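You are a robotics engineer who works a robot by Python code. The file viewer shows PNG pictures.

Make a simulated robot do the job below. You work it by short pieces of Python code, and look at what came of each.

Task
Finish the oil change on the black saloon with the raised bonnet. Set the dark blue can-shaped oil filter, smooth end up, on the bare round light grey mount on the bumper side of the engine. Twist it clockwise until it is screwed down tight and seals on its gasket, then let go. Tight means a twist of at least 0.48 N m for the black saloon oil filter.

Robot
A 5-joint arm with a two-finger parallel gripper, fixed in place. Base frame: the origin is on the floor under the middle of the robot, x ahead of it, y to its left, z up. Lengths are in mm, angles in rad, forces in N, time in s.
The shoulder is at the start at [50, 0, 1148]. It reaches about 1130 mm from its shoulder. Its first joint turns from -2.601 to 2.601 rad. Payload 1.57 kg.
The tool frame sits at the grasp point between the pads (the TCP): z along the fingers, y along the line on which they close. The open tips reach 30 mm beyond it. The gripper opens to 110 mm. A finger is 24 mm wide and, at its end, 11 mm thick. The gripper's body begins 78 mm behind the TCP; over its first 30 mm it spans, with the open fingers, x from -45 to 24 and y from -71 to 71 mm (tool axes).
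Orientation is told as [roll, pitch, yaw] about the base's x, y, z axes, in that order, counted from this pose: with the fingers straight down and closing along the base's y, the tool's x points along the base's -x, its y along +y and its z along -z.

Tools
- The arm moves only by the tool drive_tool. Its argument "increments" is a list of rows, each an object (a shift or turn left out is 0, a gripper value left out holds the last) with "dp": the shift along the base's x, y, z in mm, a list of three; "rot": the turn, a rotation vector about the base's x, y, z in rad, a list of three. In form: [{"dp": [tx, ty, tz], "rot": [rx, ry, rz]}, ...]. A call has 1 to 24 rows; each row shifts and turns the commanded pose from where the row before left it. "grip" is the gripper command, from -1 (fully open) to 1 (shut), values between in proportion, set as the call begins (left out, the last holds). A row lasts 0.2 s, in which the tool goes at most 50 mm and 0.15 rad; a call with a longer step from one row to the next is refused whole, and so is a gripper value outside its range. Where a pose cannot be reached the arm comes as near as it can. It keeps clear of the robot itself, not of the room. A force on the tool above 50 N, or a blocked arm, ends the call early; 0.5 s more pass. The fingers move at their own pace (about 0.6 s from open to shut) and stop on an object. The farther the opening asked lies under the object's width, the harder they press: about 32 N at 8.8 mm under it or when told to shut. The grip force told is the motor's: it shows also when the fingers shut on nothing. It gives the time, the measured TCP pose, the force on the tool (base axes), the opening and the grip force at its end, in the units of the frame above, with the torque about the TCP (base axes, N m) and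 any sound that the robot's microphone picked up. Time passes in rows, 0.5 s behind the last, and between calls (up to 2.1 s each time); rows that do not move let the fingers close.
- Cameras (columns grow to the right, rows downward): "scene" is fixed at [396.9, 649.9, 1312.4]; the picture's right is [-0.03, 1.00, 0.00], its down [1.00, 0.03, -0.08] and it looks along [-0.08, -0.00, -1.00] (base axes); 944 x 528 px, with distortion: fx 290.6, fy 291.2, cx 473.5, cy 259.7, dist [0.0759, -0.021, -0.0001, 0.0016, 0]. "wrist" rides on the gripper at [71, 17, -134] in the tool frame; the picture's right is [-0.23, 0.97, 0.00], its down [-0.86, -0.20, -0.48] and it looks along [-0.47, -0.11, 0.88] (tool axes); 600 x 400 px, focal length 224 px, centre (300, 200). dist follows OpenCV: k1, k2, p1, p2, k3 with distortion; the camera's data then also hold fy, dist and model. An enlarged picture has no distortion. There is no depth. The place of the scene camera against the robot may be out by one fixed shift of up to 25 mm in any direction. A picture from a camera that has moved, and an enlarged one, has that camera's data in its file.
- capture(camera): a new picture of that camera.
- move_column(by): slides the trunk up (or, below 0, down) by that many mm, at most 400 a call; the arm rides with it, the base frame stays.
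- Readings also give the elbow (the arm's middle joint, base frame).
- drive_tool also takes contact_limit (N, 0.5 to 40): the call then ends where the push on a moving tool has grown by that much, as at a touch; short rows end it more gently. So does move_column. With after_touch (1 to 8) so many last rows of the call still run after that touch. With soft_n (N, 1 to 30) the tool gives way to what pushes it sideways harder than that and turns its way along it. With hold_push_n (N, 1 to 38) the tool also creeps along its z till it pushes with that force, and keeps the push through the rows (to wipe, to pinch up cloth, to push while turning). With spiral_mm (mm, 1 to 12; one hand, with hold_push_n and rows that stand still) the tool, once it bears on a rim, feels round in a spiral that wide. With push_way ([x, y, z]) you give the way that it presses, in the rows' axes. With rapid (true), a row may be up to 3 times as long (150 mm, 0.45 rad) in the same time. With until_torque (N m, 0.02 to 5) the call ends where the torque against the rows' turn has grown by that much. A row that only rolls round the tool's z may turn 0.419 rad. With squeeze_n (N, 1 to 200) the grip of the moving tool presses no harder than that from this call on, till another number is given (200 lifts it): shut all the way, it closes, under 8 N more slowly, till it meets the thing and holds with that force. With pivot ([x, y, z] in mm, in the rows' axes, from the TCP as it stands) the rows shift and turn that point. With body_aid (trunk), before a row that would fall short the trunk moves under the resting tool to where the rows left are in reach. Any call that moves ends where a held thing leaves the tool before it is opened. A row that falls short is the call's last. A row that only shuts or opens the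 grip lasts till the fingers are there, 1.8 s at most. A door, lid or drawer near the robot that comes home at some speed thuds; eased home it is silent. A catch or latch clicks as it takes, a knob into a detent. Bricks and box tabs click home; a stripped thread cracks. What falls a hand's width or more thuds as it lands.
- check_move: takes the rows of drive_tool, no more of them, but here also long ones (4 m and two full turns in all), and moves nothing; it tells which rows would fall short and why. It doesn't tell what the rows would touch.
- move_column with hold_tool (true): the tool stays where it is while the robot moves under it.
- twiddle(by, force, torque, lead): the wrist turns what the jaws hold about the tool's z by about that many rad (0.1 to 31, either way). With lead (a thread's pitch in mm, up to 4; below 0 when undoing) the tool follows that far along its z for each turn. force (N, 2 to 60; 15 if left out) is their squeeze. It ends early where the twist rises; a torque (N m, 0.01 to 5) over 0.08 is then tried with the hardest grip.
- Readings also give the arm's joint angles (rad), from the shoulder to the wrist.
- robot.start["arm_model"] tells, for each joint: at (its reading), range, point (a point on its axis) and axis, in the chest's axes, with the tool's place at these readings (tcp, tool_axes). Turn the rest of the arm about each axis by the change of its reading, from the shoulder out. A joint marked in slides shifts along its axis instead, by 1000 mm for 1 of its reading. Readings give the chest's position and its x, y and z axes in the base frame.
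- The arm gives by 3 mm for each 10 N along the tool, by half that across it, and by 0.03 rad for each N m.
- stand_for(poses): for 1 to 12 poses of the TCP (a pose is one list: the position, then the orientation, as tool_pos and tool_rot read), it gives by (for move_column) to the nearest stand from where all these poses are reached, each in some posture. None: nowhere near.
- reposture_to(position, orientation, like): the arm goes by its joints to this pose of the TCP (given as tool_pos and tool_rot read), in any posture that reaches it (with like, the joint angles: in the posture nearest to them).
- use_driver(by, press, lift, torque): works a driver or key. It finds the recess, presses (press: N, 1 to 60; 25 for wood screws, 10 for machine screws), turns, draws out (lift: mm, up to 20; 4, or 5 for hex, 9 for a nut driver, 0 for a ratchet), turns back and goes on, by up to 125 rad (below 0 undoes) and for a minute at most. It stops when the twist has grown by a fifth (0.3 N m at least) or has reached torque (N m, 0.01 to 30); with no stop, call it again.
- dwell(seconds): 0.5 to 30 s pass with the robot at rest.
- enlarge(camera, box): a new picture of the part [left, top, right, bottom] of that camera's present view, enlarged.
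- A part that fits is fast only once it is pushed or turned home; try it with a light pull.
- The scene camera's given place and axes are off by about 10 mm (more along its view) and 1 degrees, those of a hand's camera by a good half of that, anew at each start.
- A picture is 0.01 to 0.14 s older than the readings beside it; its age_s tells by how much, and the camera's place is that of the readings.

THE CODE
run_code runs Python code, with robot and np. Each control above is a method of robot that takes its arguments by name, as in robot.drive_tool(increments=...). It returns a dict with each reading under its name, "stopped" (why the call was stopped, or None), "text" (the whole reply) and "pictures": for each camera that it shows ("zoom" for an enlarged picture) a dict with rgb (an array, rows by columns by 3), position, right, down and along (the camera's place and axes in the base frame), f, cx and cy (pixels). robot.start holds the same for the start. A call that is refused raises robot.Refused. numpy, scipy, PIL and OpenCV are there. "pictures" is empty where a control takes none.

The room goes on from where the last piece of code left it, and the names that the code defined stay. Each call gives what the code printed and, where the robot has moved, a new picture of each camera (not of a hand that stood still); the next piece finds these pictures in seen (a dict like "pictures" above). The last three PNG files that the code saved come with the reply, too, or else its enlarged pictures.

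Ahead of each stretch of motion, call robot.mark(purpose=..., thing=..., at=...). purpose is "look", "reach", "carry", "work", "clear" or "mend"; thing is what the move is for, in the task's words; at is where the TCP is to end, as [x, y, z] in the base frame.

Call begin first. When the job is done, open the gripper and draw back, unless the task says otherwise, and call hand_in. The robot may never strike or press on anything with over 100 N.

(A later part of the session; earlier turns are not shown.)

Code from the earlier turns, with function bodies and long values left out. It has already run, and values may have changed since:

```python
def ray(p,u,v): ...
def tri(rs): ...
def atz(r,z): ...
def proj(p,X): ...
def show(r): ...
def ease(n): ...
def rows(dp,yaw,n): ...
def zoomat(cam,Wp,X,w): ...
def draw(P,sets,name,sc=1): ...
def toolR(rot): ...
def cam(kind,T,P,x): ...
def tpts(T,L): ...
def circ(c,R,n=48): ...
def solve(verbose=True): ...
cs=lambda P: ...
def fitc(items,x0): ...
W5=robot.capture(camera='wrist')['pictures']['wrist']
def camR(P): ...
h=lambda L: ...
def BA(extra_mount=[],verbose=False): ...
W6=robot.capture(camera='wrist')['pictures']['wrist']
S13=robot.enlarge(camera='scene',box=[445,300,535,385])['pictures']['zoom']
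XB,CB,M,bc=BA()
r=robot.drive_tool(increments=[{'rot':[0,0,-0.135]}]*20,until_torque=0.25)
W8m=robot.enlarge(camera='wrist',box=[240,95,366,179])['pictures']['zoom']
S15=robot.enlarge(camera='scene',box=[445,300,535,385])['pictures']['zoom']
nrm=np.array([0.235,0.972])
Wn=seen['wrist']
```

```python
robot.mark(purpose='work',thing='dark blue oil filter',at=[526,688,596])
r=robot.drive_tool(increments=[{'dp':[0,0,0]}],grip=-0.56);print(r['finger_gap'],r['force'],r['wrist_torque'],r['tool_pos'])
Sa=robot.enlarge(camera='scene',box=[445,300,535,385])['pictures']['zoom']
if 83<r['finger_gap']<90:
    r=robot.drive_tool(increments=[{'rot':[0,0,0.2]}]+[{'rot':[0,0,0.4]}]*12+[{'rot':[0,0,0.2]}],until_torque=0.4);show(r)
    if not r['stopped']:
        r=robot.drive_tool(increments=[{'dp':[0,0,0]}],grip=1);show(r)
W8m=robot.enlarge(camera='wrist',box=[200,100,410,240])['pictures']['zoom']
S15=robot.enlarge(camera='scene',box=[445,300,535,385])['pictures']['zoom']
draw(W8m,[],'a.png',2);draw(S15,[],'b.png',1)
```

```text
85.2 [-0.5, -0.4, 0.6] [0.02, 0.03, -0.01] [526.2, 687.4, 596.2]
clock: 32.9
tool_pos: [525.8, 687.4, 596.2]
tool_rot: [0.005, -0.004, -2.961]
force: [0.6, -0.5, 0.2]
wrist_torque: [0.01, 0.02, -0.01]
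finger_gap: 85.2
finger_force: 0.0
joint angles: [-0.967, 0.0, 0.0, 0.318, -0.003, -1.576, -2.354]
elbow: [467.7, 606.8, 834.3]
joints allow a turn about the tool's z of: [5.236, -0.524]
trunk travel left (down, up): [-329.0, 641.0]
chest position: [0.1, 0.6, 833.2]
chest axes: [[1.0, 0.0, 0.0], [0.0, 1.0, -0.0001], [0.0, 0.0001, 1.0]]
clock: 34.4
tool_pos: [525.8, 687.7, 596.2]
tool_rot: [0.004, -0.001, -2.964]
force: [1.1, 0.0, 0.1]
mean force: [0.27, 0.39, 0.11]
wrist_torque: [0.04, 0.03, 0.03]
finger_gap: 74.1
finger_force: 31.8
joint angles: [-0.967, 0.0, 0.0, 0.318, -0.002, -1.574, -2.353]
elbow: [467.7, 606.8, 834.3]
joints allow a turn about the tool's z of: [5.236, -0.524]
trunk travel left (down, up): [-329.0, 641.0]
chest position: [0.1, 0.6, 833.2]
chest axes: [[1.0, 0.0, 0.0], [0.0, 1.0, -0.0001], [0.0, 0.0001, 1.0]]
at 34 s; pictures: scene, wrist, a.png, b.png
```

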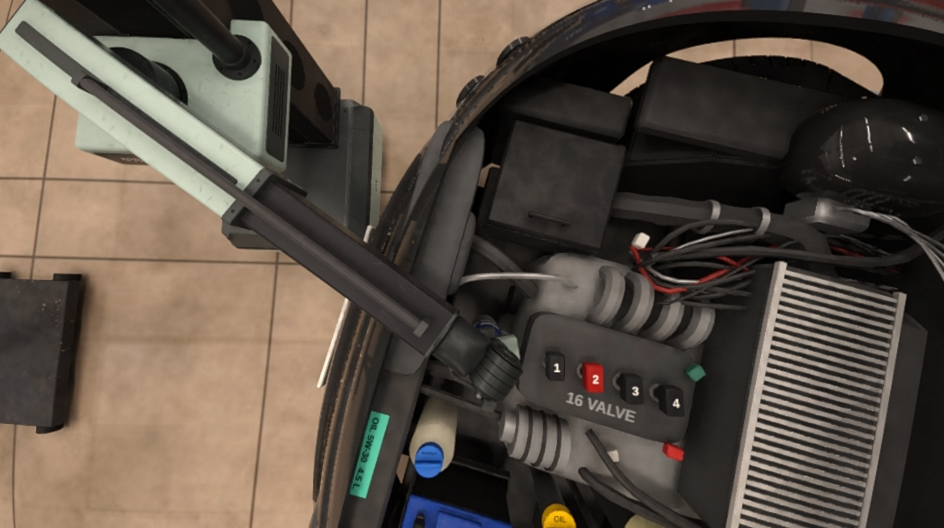

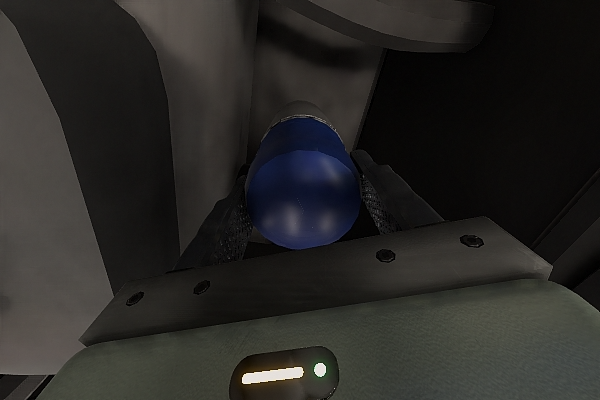

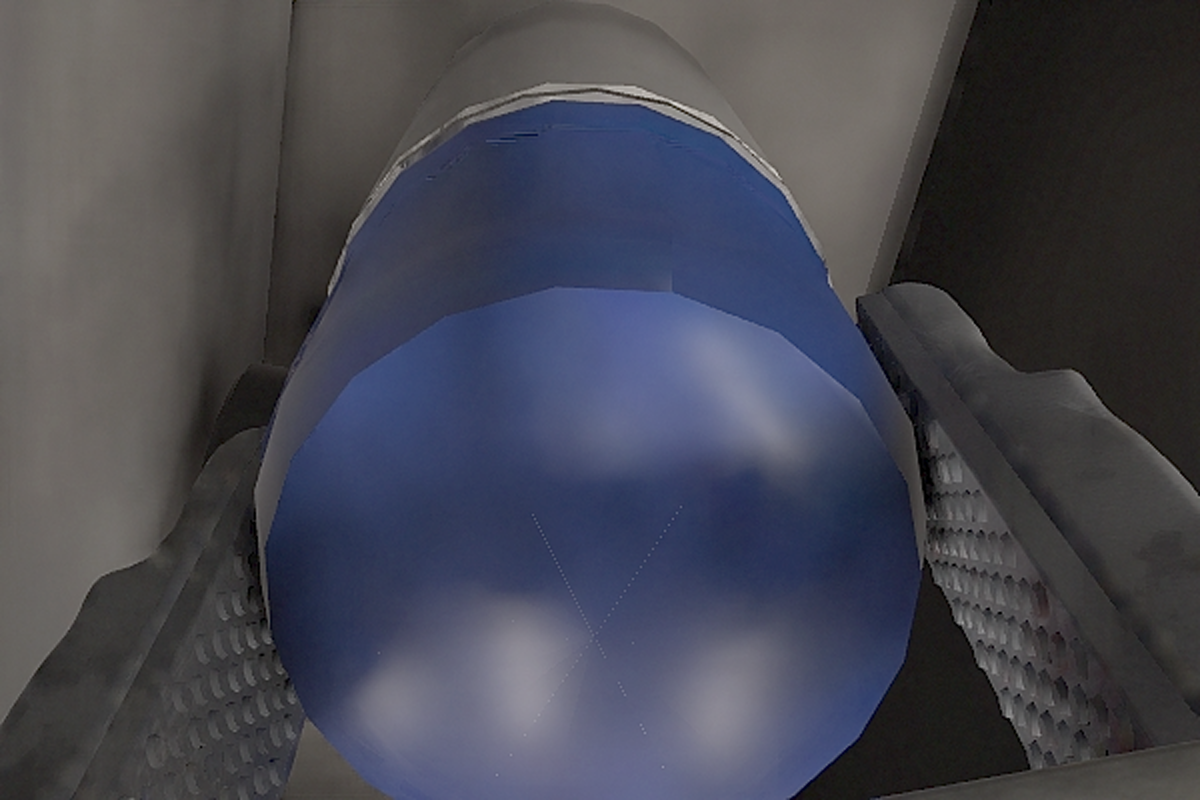

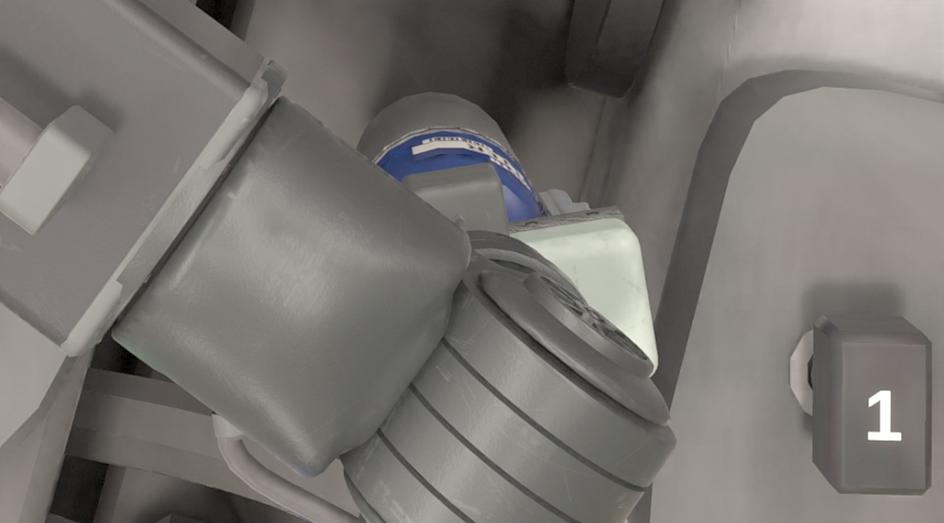

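```python
robot.mark(purpose='work',thing='dark blue oil filter',at=[526,688,594])
r=robot.move_column(by=-1);print(r['force'],r['wrist_torque'],r['tool_pos'])
r=robot.drive_tool(increments=[{'rot':[0,0,-0.13]}]*20,until_torque=0.33);show(r)
W8m=robot.enlarge(camera='wrist',box=[200,100,410,240])['pictures']['zoom']
S15=robot.enlarge(camera='scene',box=[445,300,535,385])['pictures']['zoom']
draw(W8m,[],'a.png',2);draw(S15,[],'b.png',1)
```

```text
[0.4, -0.9, 0.5] [0.0, -0.06, 0.04] [525.8, 687.7, 596.2]
clock: 39.3
tool_pos: [526.2, 688.8, 593.3]
tool_rot: [0.004, -0.008, 0.719]
force: [2.5, 2.7, -4.7]
wrist_torque: [0.03, 0.0, 0.09]
finger_gap: 74.1
finger_force: 31.5
joint angles: [-0.965, 0.0, 0.0, 0.314, 0.002, -1.562, 0.246]
elbow: [467.5, 604.5, 832.8]
joints allow a turn about the tool's z of: [2.618, -3.142]
trunk travel left (down, up): [-328.0, 642.0]
chest position: [1.5, 0.1, 832.8]
chest axes: [[1.0, 0.0, -0.0007], [0.0, 1.0, -0.0008], [0.0007, 0.0008, 1.0]]
at 39 s; pictures: scene, wrist, a.png, b.png
```

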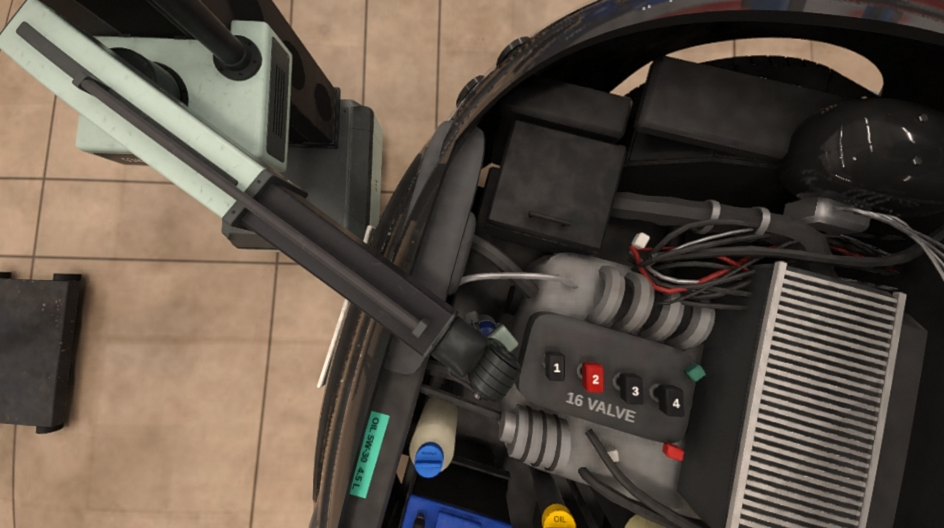

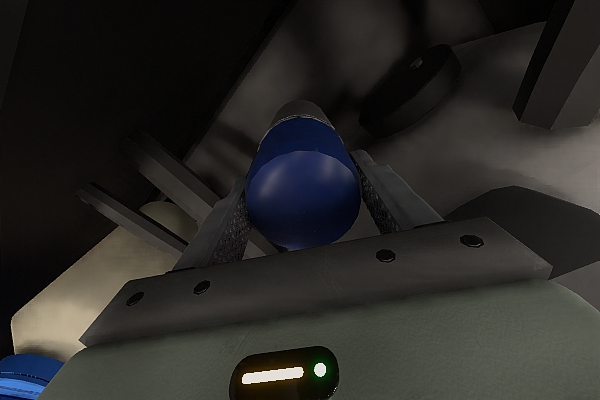

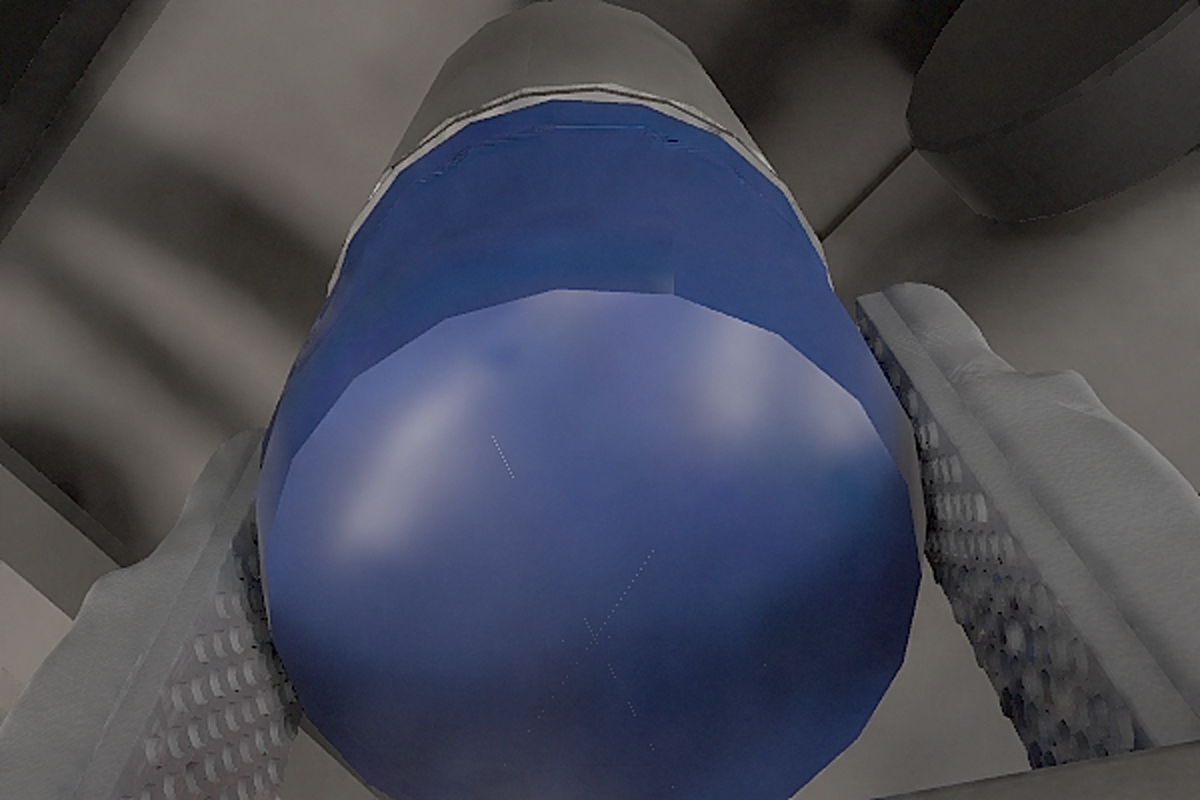

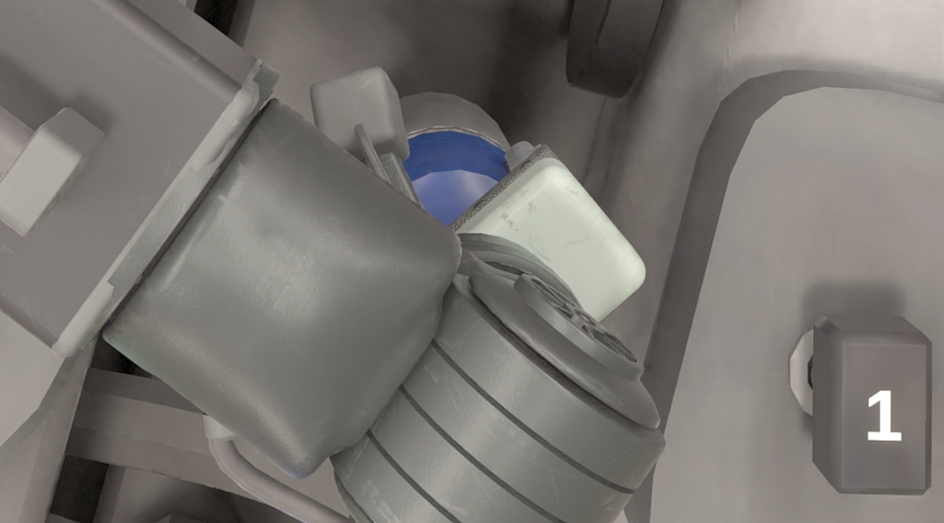

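```python
robot.mark(purpose='work',thing='dark blue oil filter',at=[526,688,592])
r=robot.move_column(by=-1.5);print(r['force'],r['wrist_torque'],r['tool_pos'])
r=robot.drive_tool(increments=[{'rot':[0,0,-0.13]}]*20,until_torque=0.3);show(r)
W8m=robot.enlarge(camera='wrist',box=[200,100,410,240])['pictures']['zoom']
S15=robot.enlarge(camera='scene',box=[445,300,535,385])['pictures']['zoom']
draw(W8m,[],'a.png',2);draw(S15,[],'b.png',1)
```

```text
[2.9, 2.7, 2.0] [0.02, -0.08, 0.1] [526.2, 688.8, 593.3]
clock: 42.2
tool_pos: [526.6, 688.0, 594.0]
tool_rot: [0.005, -0.007, -0.448]
force: [0.8, 0.5, 0.4]
wrist_torque: [0.0, -0.03, -0.52]
finger_gap: 74.1
finger_force: 32.3
joint angles: [-0.967, 0.0, 0.0, 0.316, -0.007, -1.566, 1.415]
elbow: [468.4, 605.5, 831.0]
joints allow a turn about the tool's z of: [1.571, -4.363]
trunk travel left (down, up): [-327.0, 643.0]
chest position: [0.9, 0.7, 830.7]
chest axes: [[1.0, 0.0, 0.0], [0.0, 1.0, -0.0001], [0.0, 0.0001, 1.0]]
stopped in row 11: the torque grew by the amount asked; the commanded pose is now the measured one
at 42 s; pictures: scene, wrist, a.png, b.png
```

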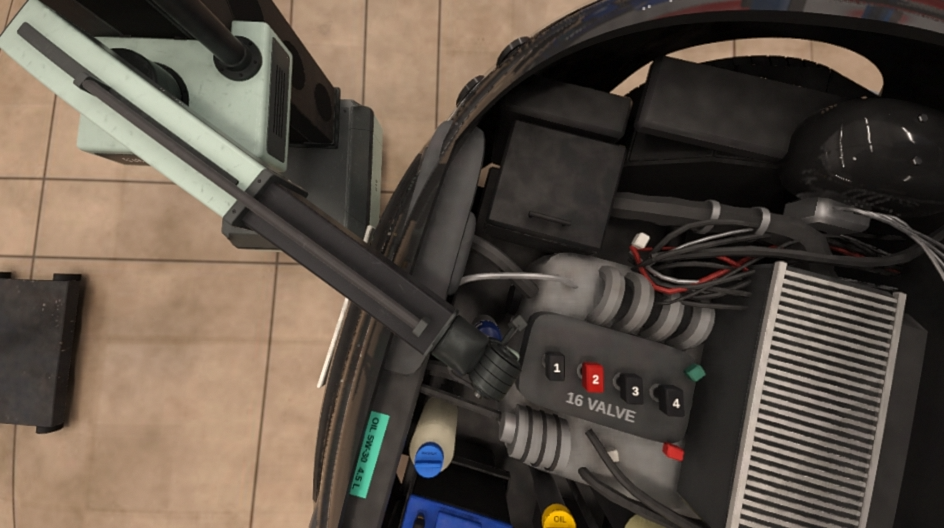

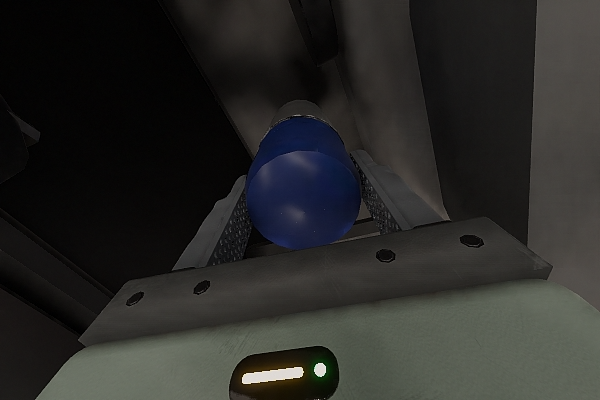

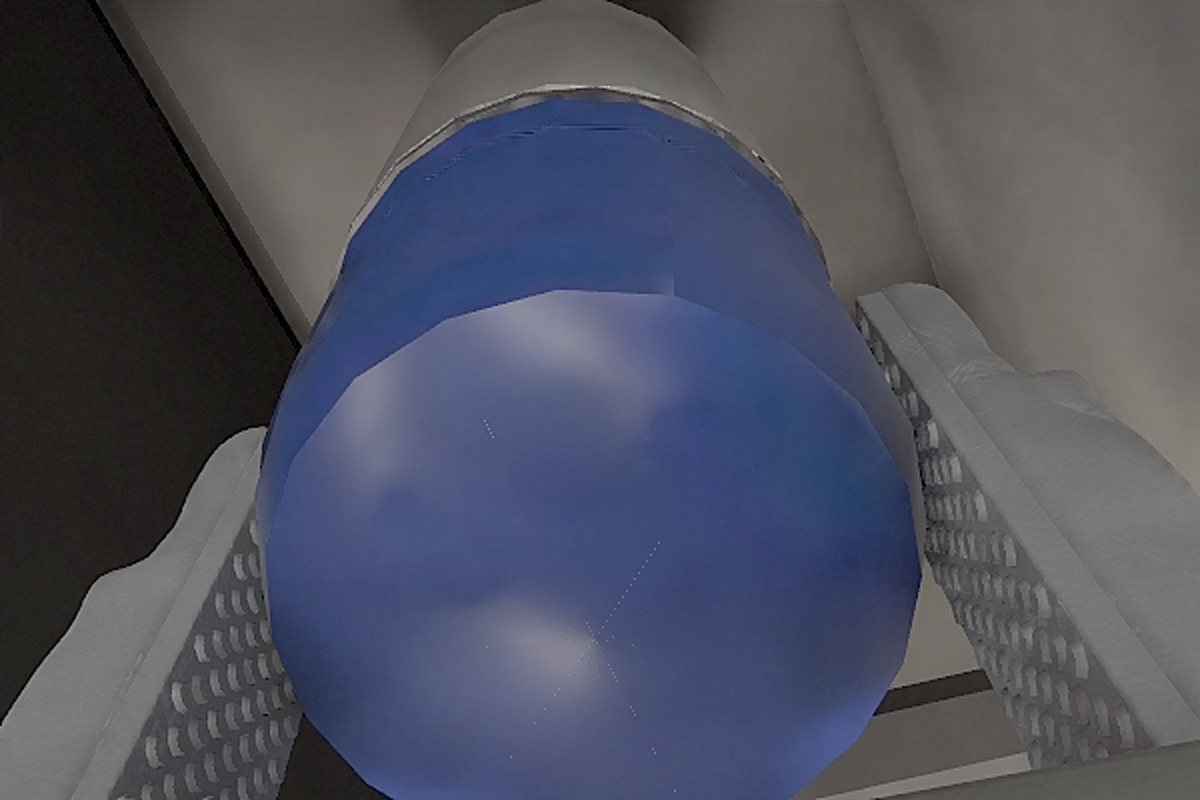

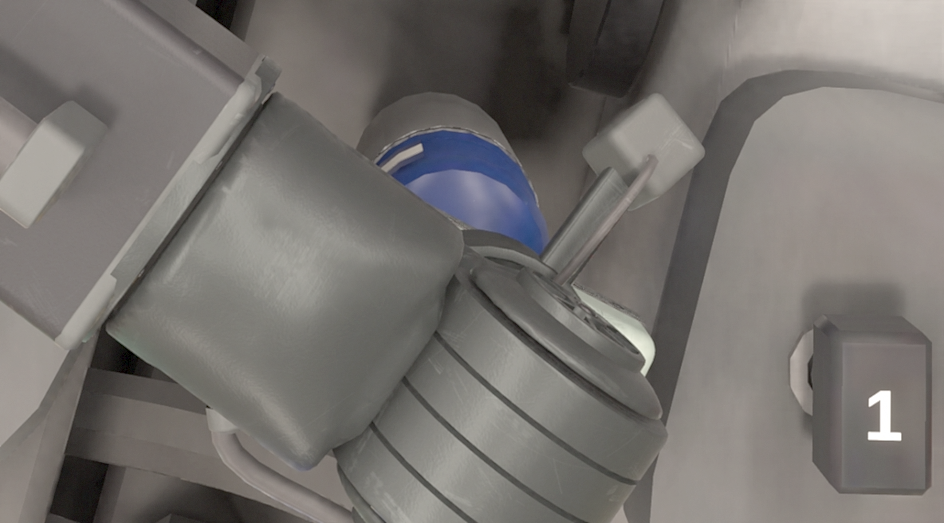

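```python
robot.mark(purpose='work',thing='dark blue oil filter',at=[526,688,593])
r=robot.drive_tool(increments=[{'rot':[0,0,-0.014]}]*3);show(r)
```

```text
clock: 43.1
tool_pos: [526.6, 688.0, 594.0]
tool_rot: [0.006, -0.008, -0.456]
force: [0.2, 0.0, 0.0]
wrist_torque: [-0.05, 0.06, 0.55]
finger_gap: 74.1
finger_force: 31.9
joint angles: [-0.967, 0.0, 0.0, 0.316, -0.007, -1.566, 1.424]
elbow: [468.4, 605.5, 831.0]
joints allow a turn about the tool's z of: [1.571, -4.363]
trunk travel left (down, up): [-327.0, 643.0]
chest position: [0.9, 0.7, 830.7]
chest axes: [[1.0, 0.0, 0.0], [0.0, 1.0, -0.0001], [0.0, 0.0001, 1.0]]
at 43 s; pictures: scene, wrist
```

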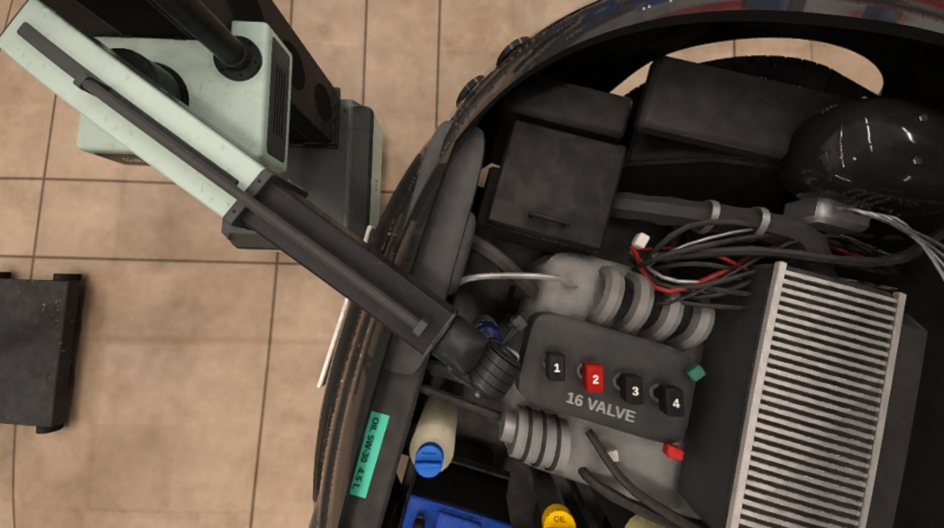

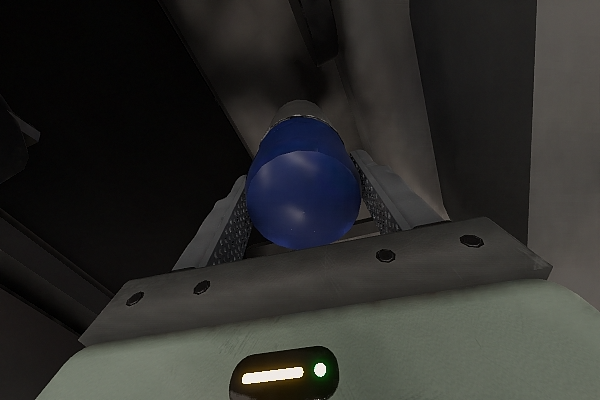

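```python
r=robot.drive_tool(increments=[{'rot':[0,0,-0.007]}]*2);show(r)
```

```text
clock: 43.6
tool_pos: [526.6, 687.9, 594.0]
tool_rot: [0.006, -0.007, -0.466]
force: [0.8, 0.1, 0.1]
wrist_torque: [0.11, -0.07, 0.55]
finger_gap: 74.1
finger_force: 32.1
joint angles: [-0.967, 0.0, 0.0, 0.316, -0.007, -1.566, 1.433]
elbow: [468.4, 605.5, 831.0]
joints allow a turn about the tool's z of: [1.396, -4.363]
trunk travel left (down, up): [-327.0, 643.0]
chest position: [0.9, 0.7, 830.7]
chest axes: [[1.0, 0.0, 0.0], [0.0, 1.0, -0.0001], [0.0, 0.0001, 1.0]]
at 44 s; pictures: scene, wrist
```

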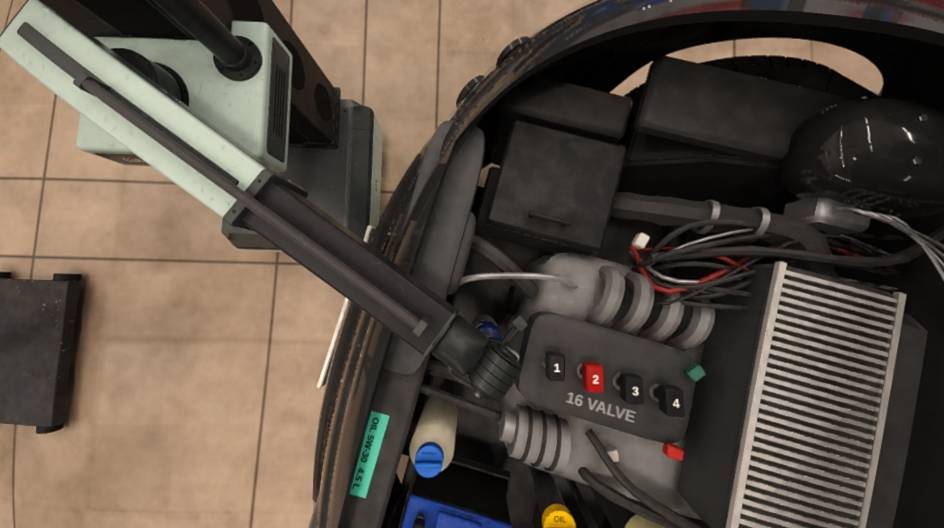

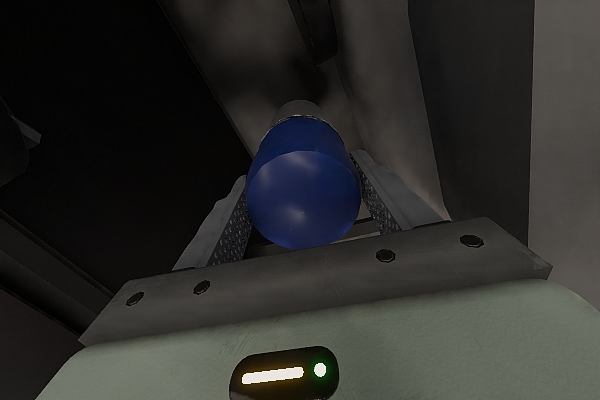

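```python
for k in range(5):
    r=robot.drive_tool(increments=[{'rot':[0,0,-0.016]}]*2)
    print(r['tool_rot'],r['wrist_torque'],r['force'],r['stopped'],[l for l in r['text'].split('\n') if 'sound' in l or 'hear' in l])
    if r['wrist_torque'][2]>=0.68 or r['wrist_torque'][2]<0.4 or r['stopped']:break
show(r)
W9=robot.enlarge(camera='wrist',box=[200,100,410,240])['pictures']['zoom']
S15=robot.enlarge(camera='scene',box=[445,300,535,385])['pictures']['zoom']
draw(W9,[],'a.png',2);draw(S15,[],'b.png',1)
```

```text
[0.004, -0.007, -0.497] [0.06, 0.01, 0.61] [-0.6, -0.4, -0.7] None []
[0.005, -0.007, -0.527] [-0.07, 0.05, 0.7] [0.5, -0.1, 0.1] None []
clock: 44.8
tool_pos: [526.6, 687.9, 593.9]
tool_rot: [0.005, -0.007, -0.527]
force: [0.5, -0.1, 0.1]
wrist_torque: [-0.07, 0.05, 0.7]
finger_gap: 74.1
finger_force: 32.0
joint angles: [-0.967, 0.0, 0.0, 0.316, -0.007, -1.566, 1.494]
elbow: [464.9, 605.8, 831.8]
joints allow a turn about the tool's z of: [1.396, -4.538]
trunk travel left (down, up): [-327.0, 643.0]
chest position: [1.0, 0.7, 830.7]
chest axes: [[1.0, 0.0, -0.0001], [0.0, 1.0, -0.0001], [0.0001, 0.0001, 1.0]]
at 45 s; pictures: scene, wrist, a.png, b.png
```

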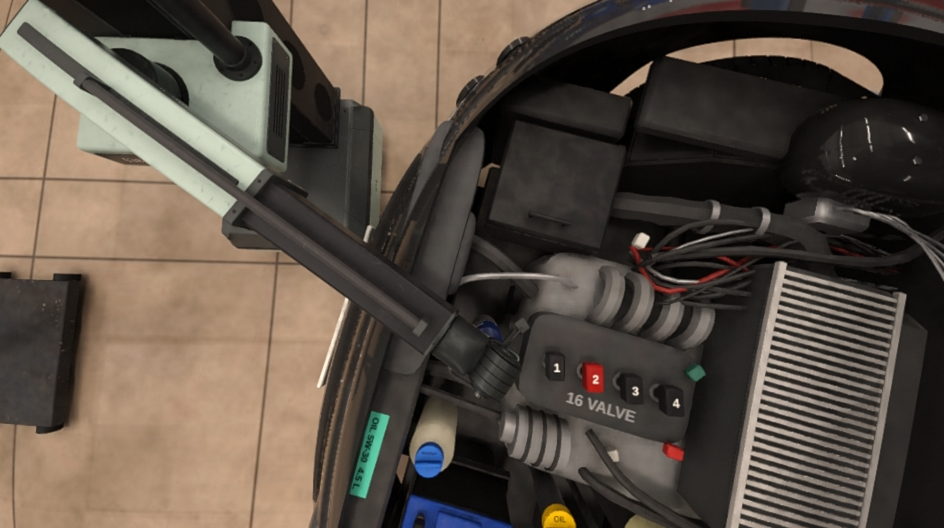

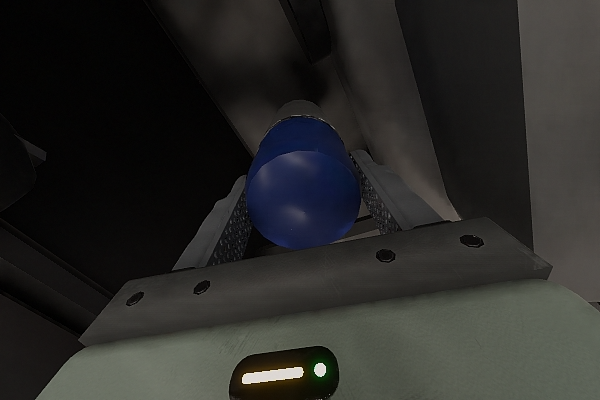

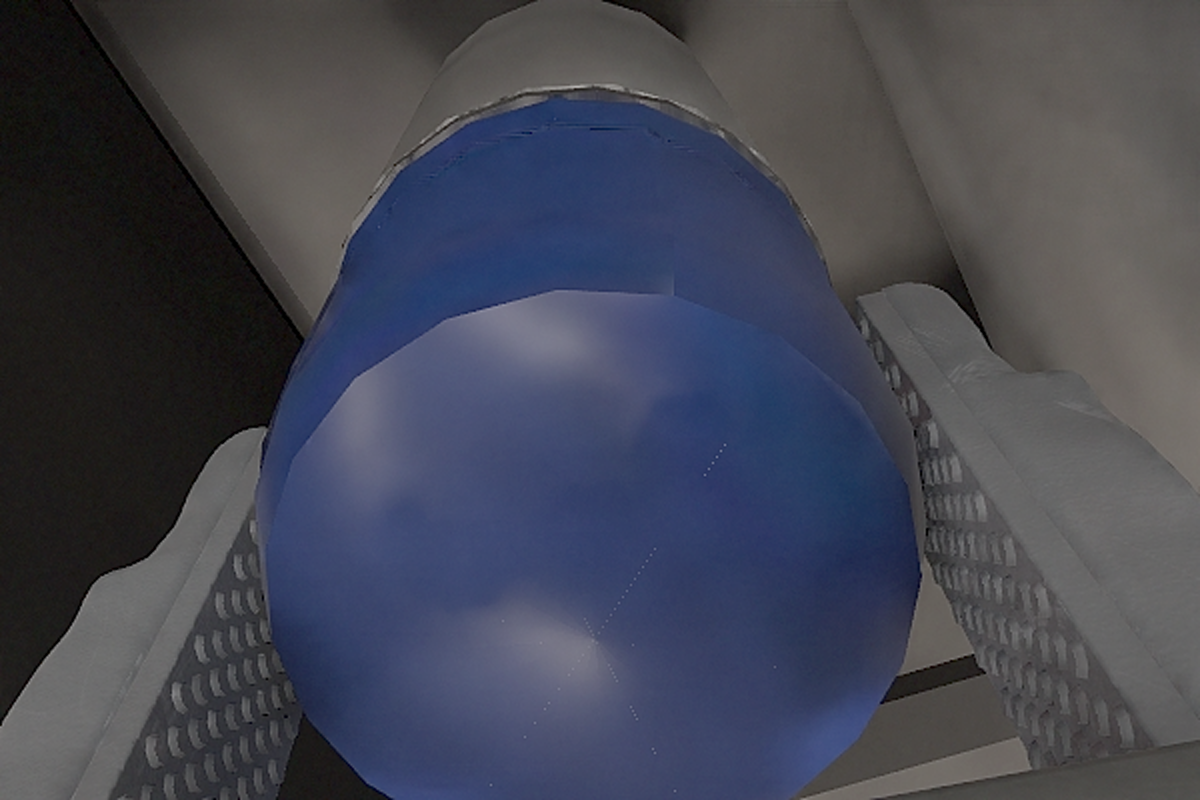

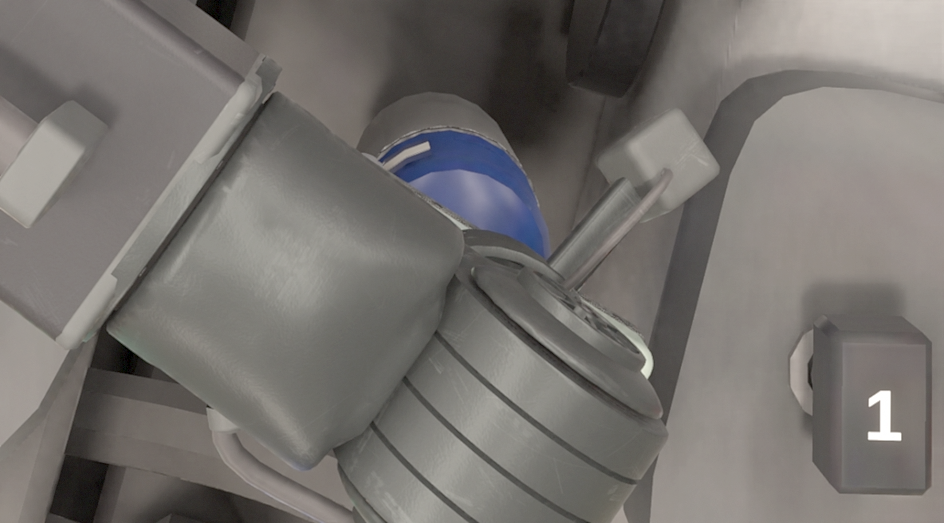

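```python
robot.mark(purpose='clear',thing='dark blue oil filter',at=[526,688,833])
r=robot.drive_tool(increments=[{'dp':[0,0,0]}],grip=-0.6);print(r['finger_gap'],r['force'],r['wrist_torque'])
if r['finger_gap']>83 and np.linalg.norm(r['force'])<4:
    r=robot.move_column(by=240);show(r)
Wf=robot.enlarge(camera='wrist',box=[225,70,375,170])['pictures']['zoom']
S16=robot.enlarge(camera='scene',box=[445,300,535,385])['pictures']['zoom']
draw(Wf,[],'a.png',2);draw(S16,[],'b.png',1)
```

```text
88.1 [-1.0, 0.6, 0.5] [0.02, 0.02, 0.0]
clock: 48.8
tool_pos: [526.3, 687.6, 832.8]
tool_rot: [0.004, -0.008, -0.554]
force: [1.0, 0.4, 0.3]
wrist_torque: [0.0, -0.04, 0.01]
finger_gap: 88.1
finger_force: 0.2
joint angles: [-0.967, 0.0, 0.0, 0.316, -0.007, -1.566, 1.52]
elbow: [467.4, 603.6, 1072.4]
trunk travel left (down, up): [-567.0, 403.0]
chest position: [-0.7, 0.1, 1071.8]
chest axes: [[1.0, 0.0, 0.0], [0.0, 1.0, -0.0001], [0.0, 0.0001, 1.0]]
at 49 s; pictures: scene, wrist, a.png, b.png
```

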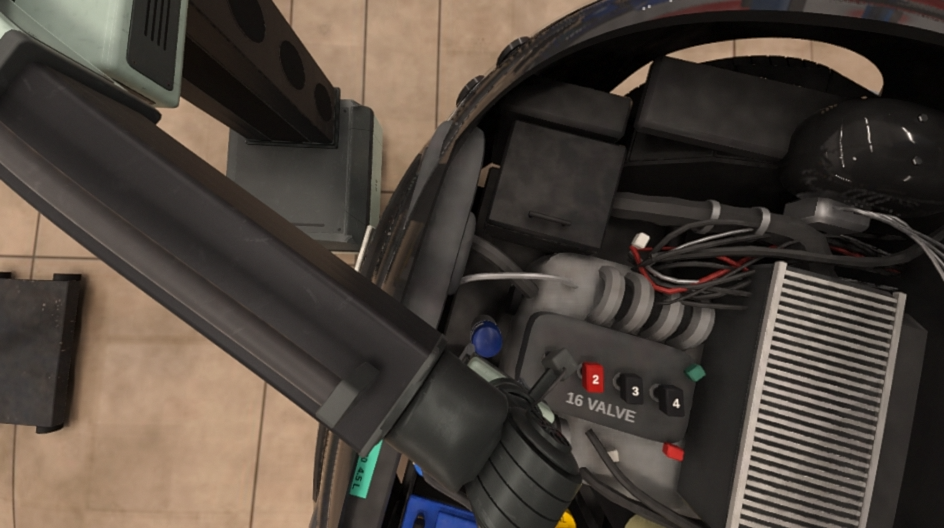

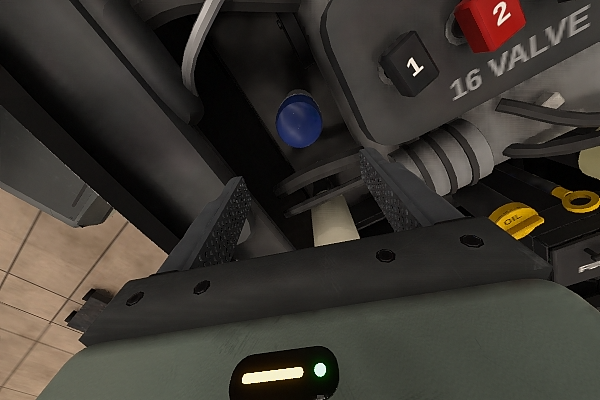

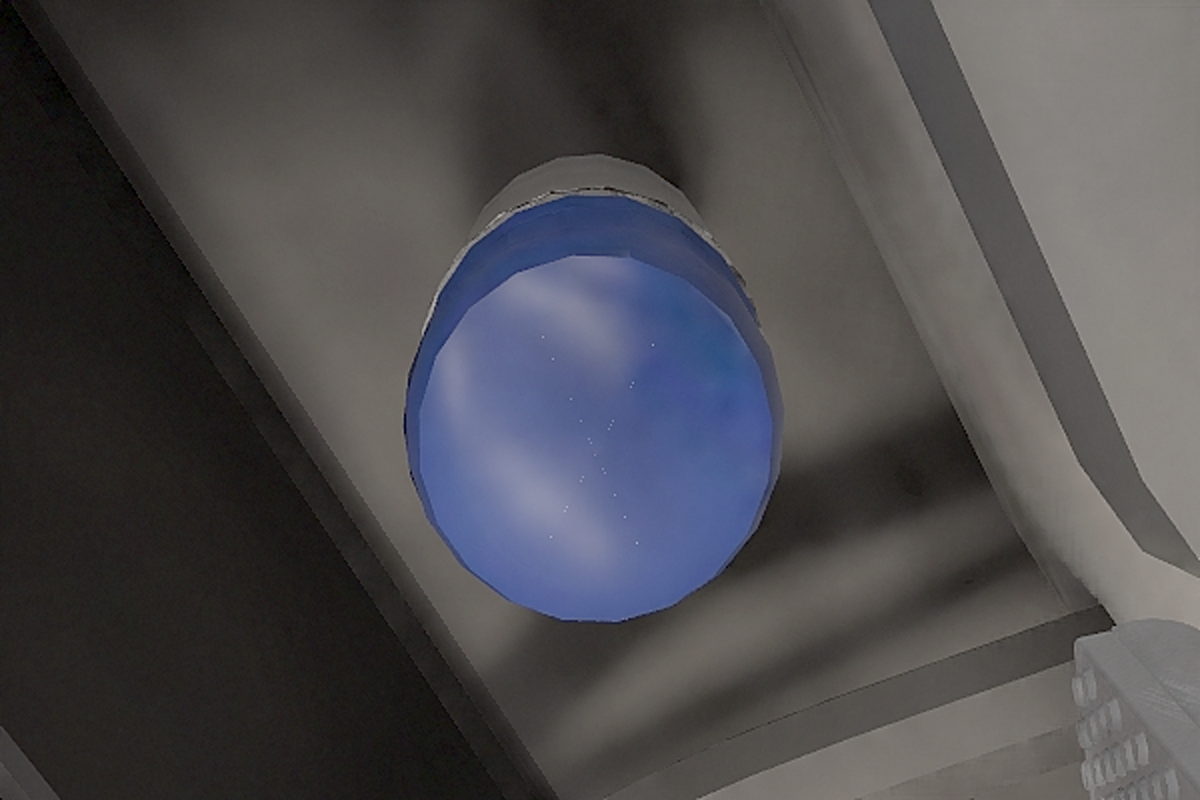

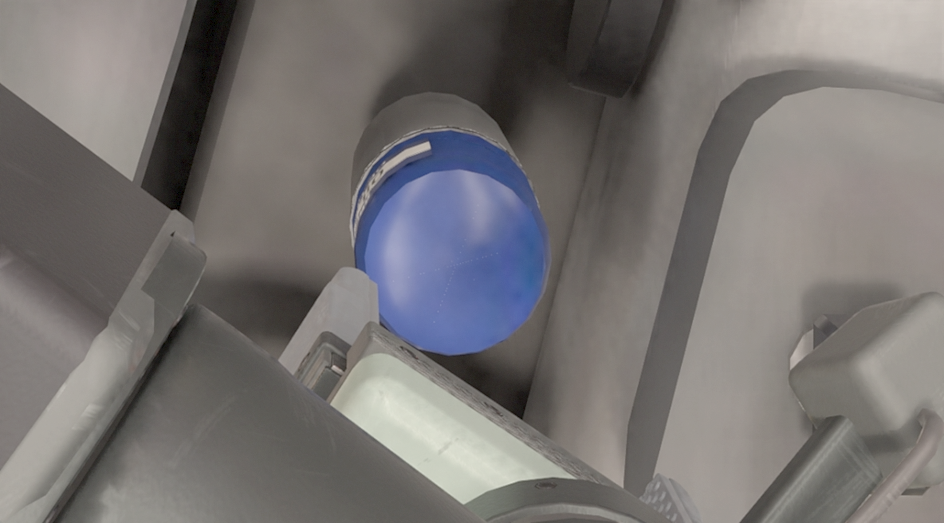

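Request:
hand_in()

```text
Handed in.
```

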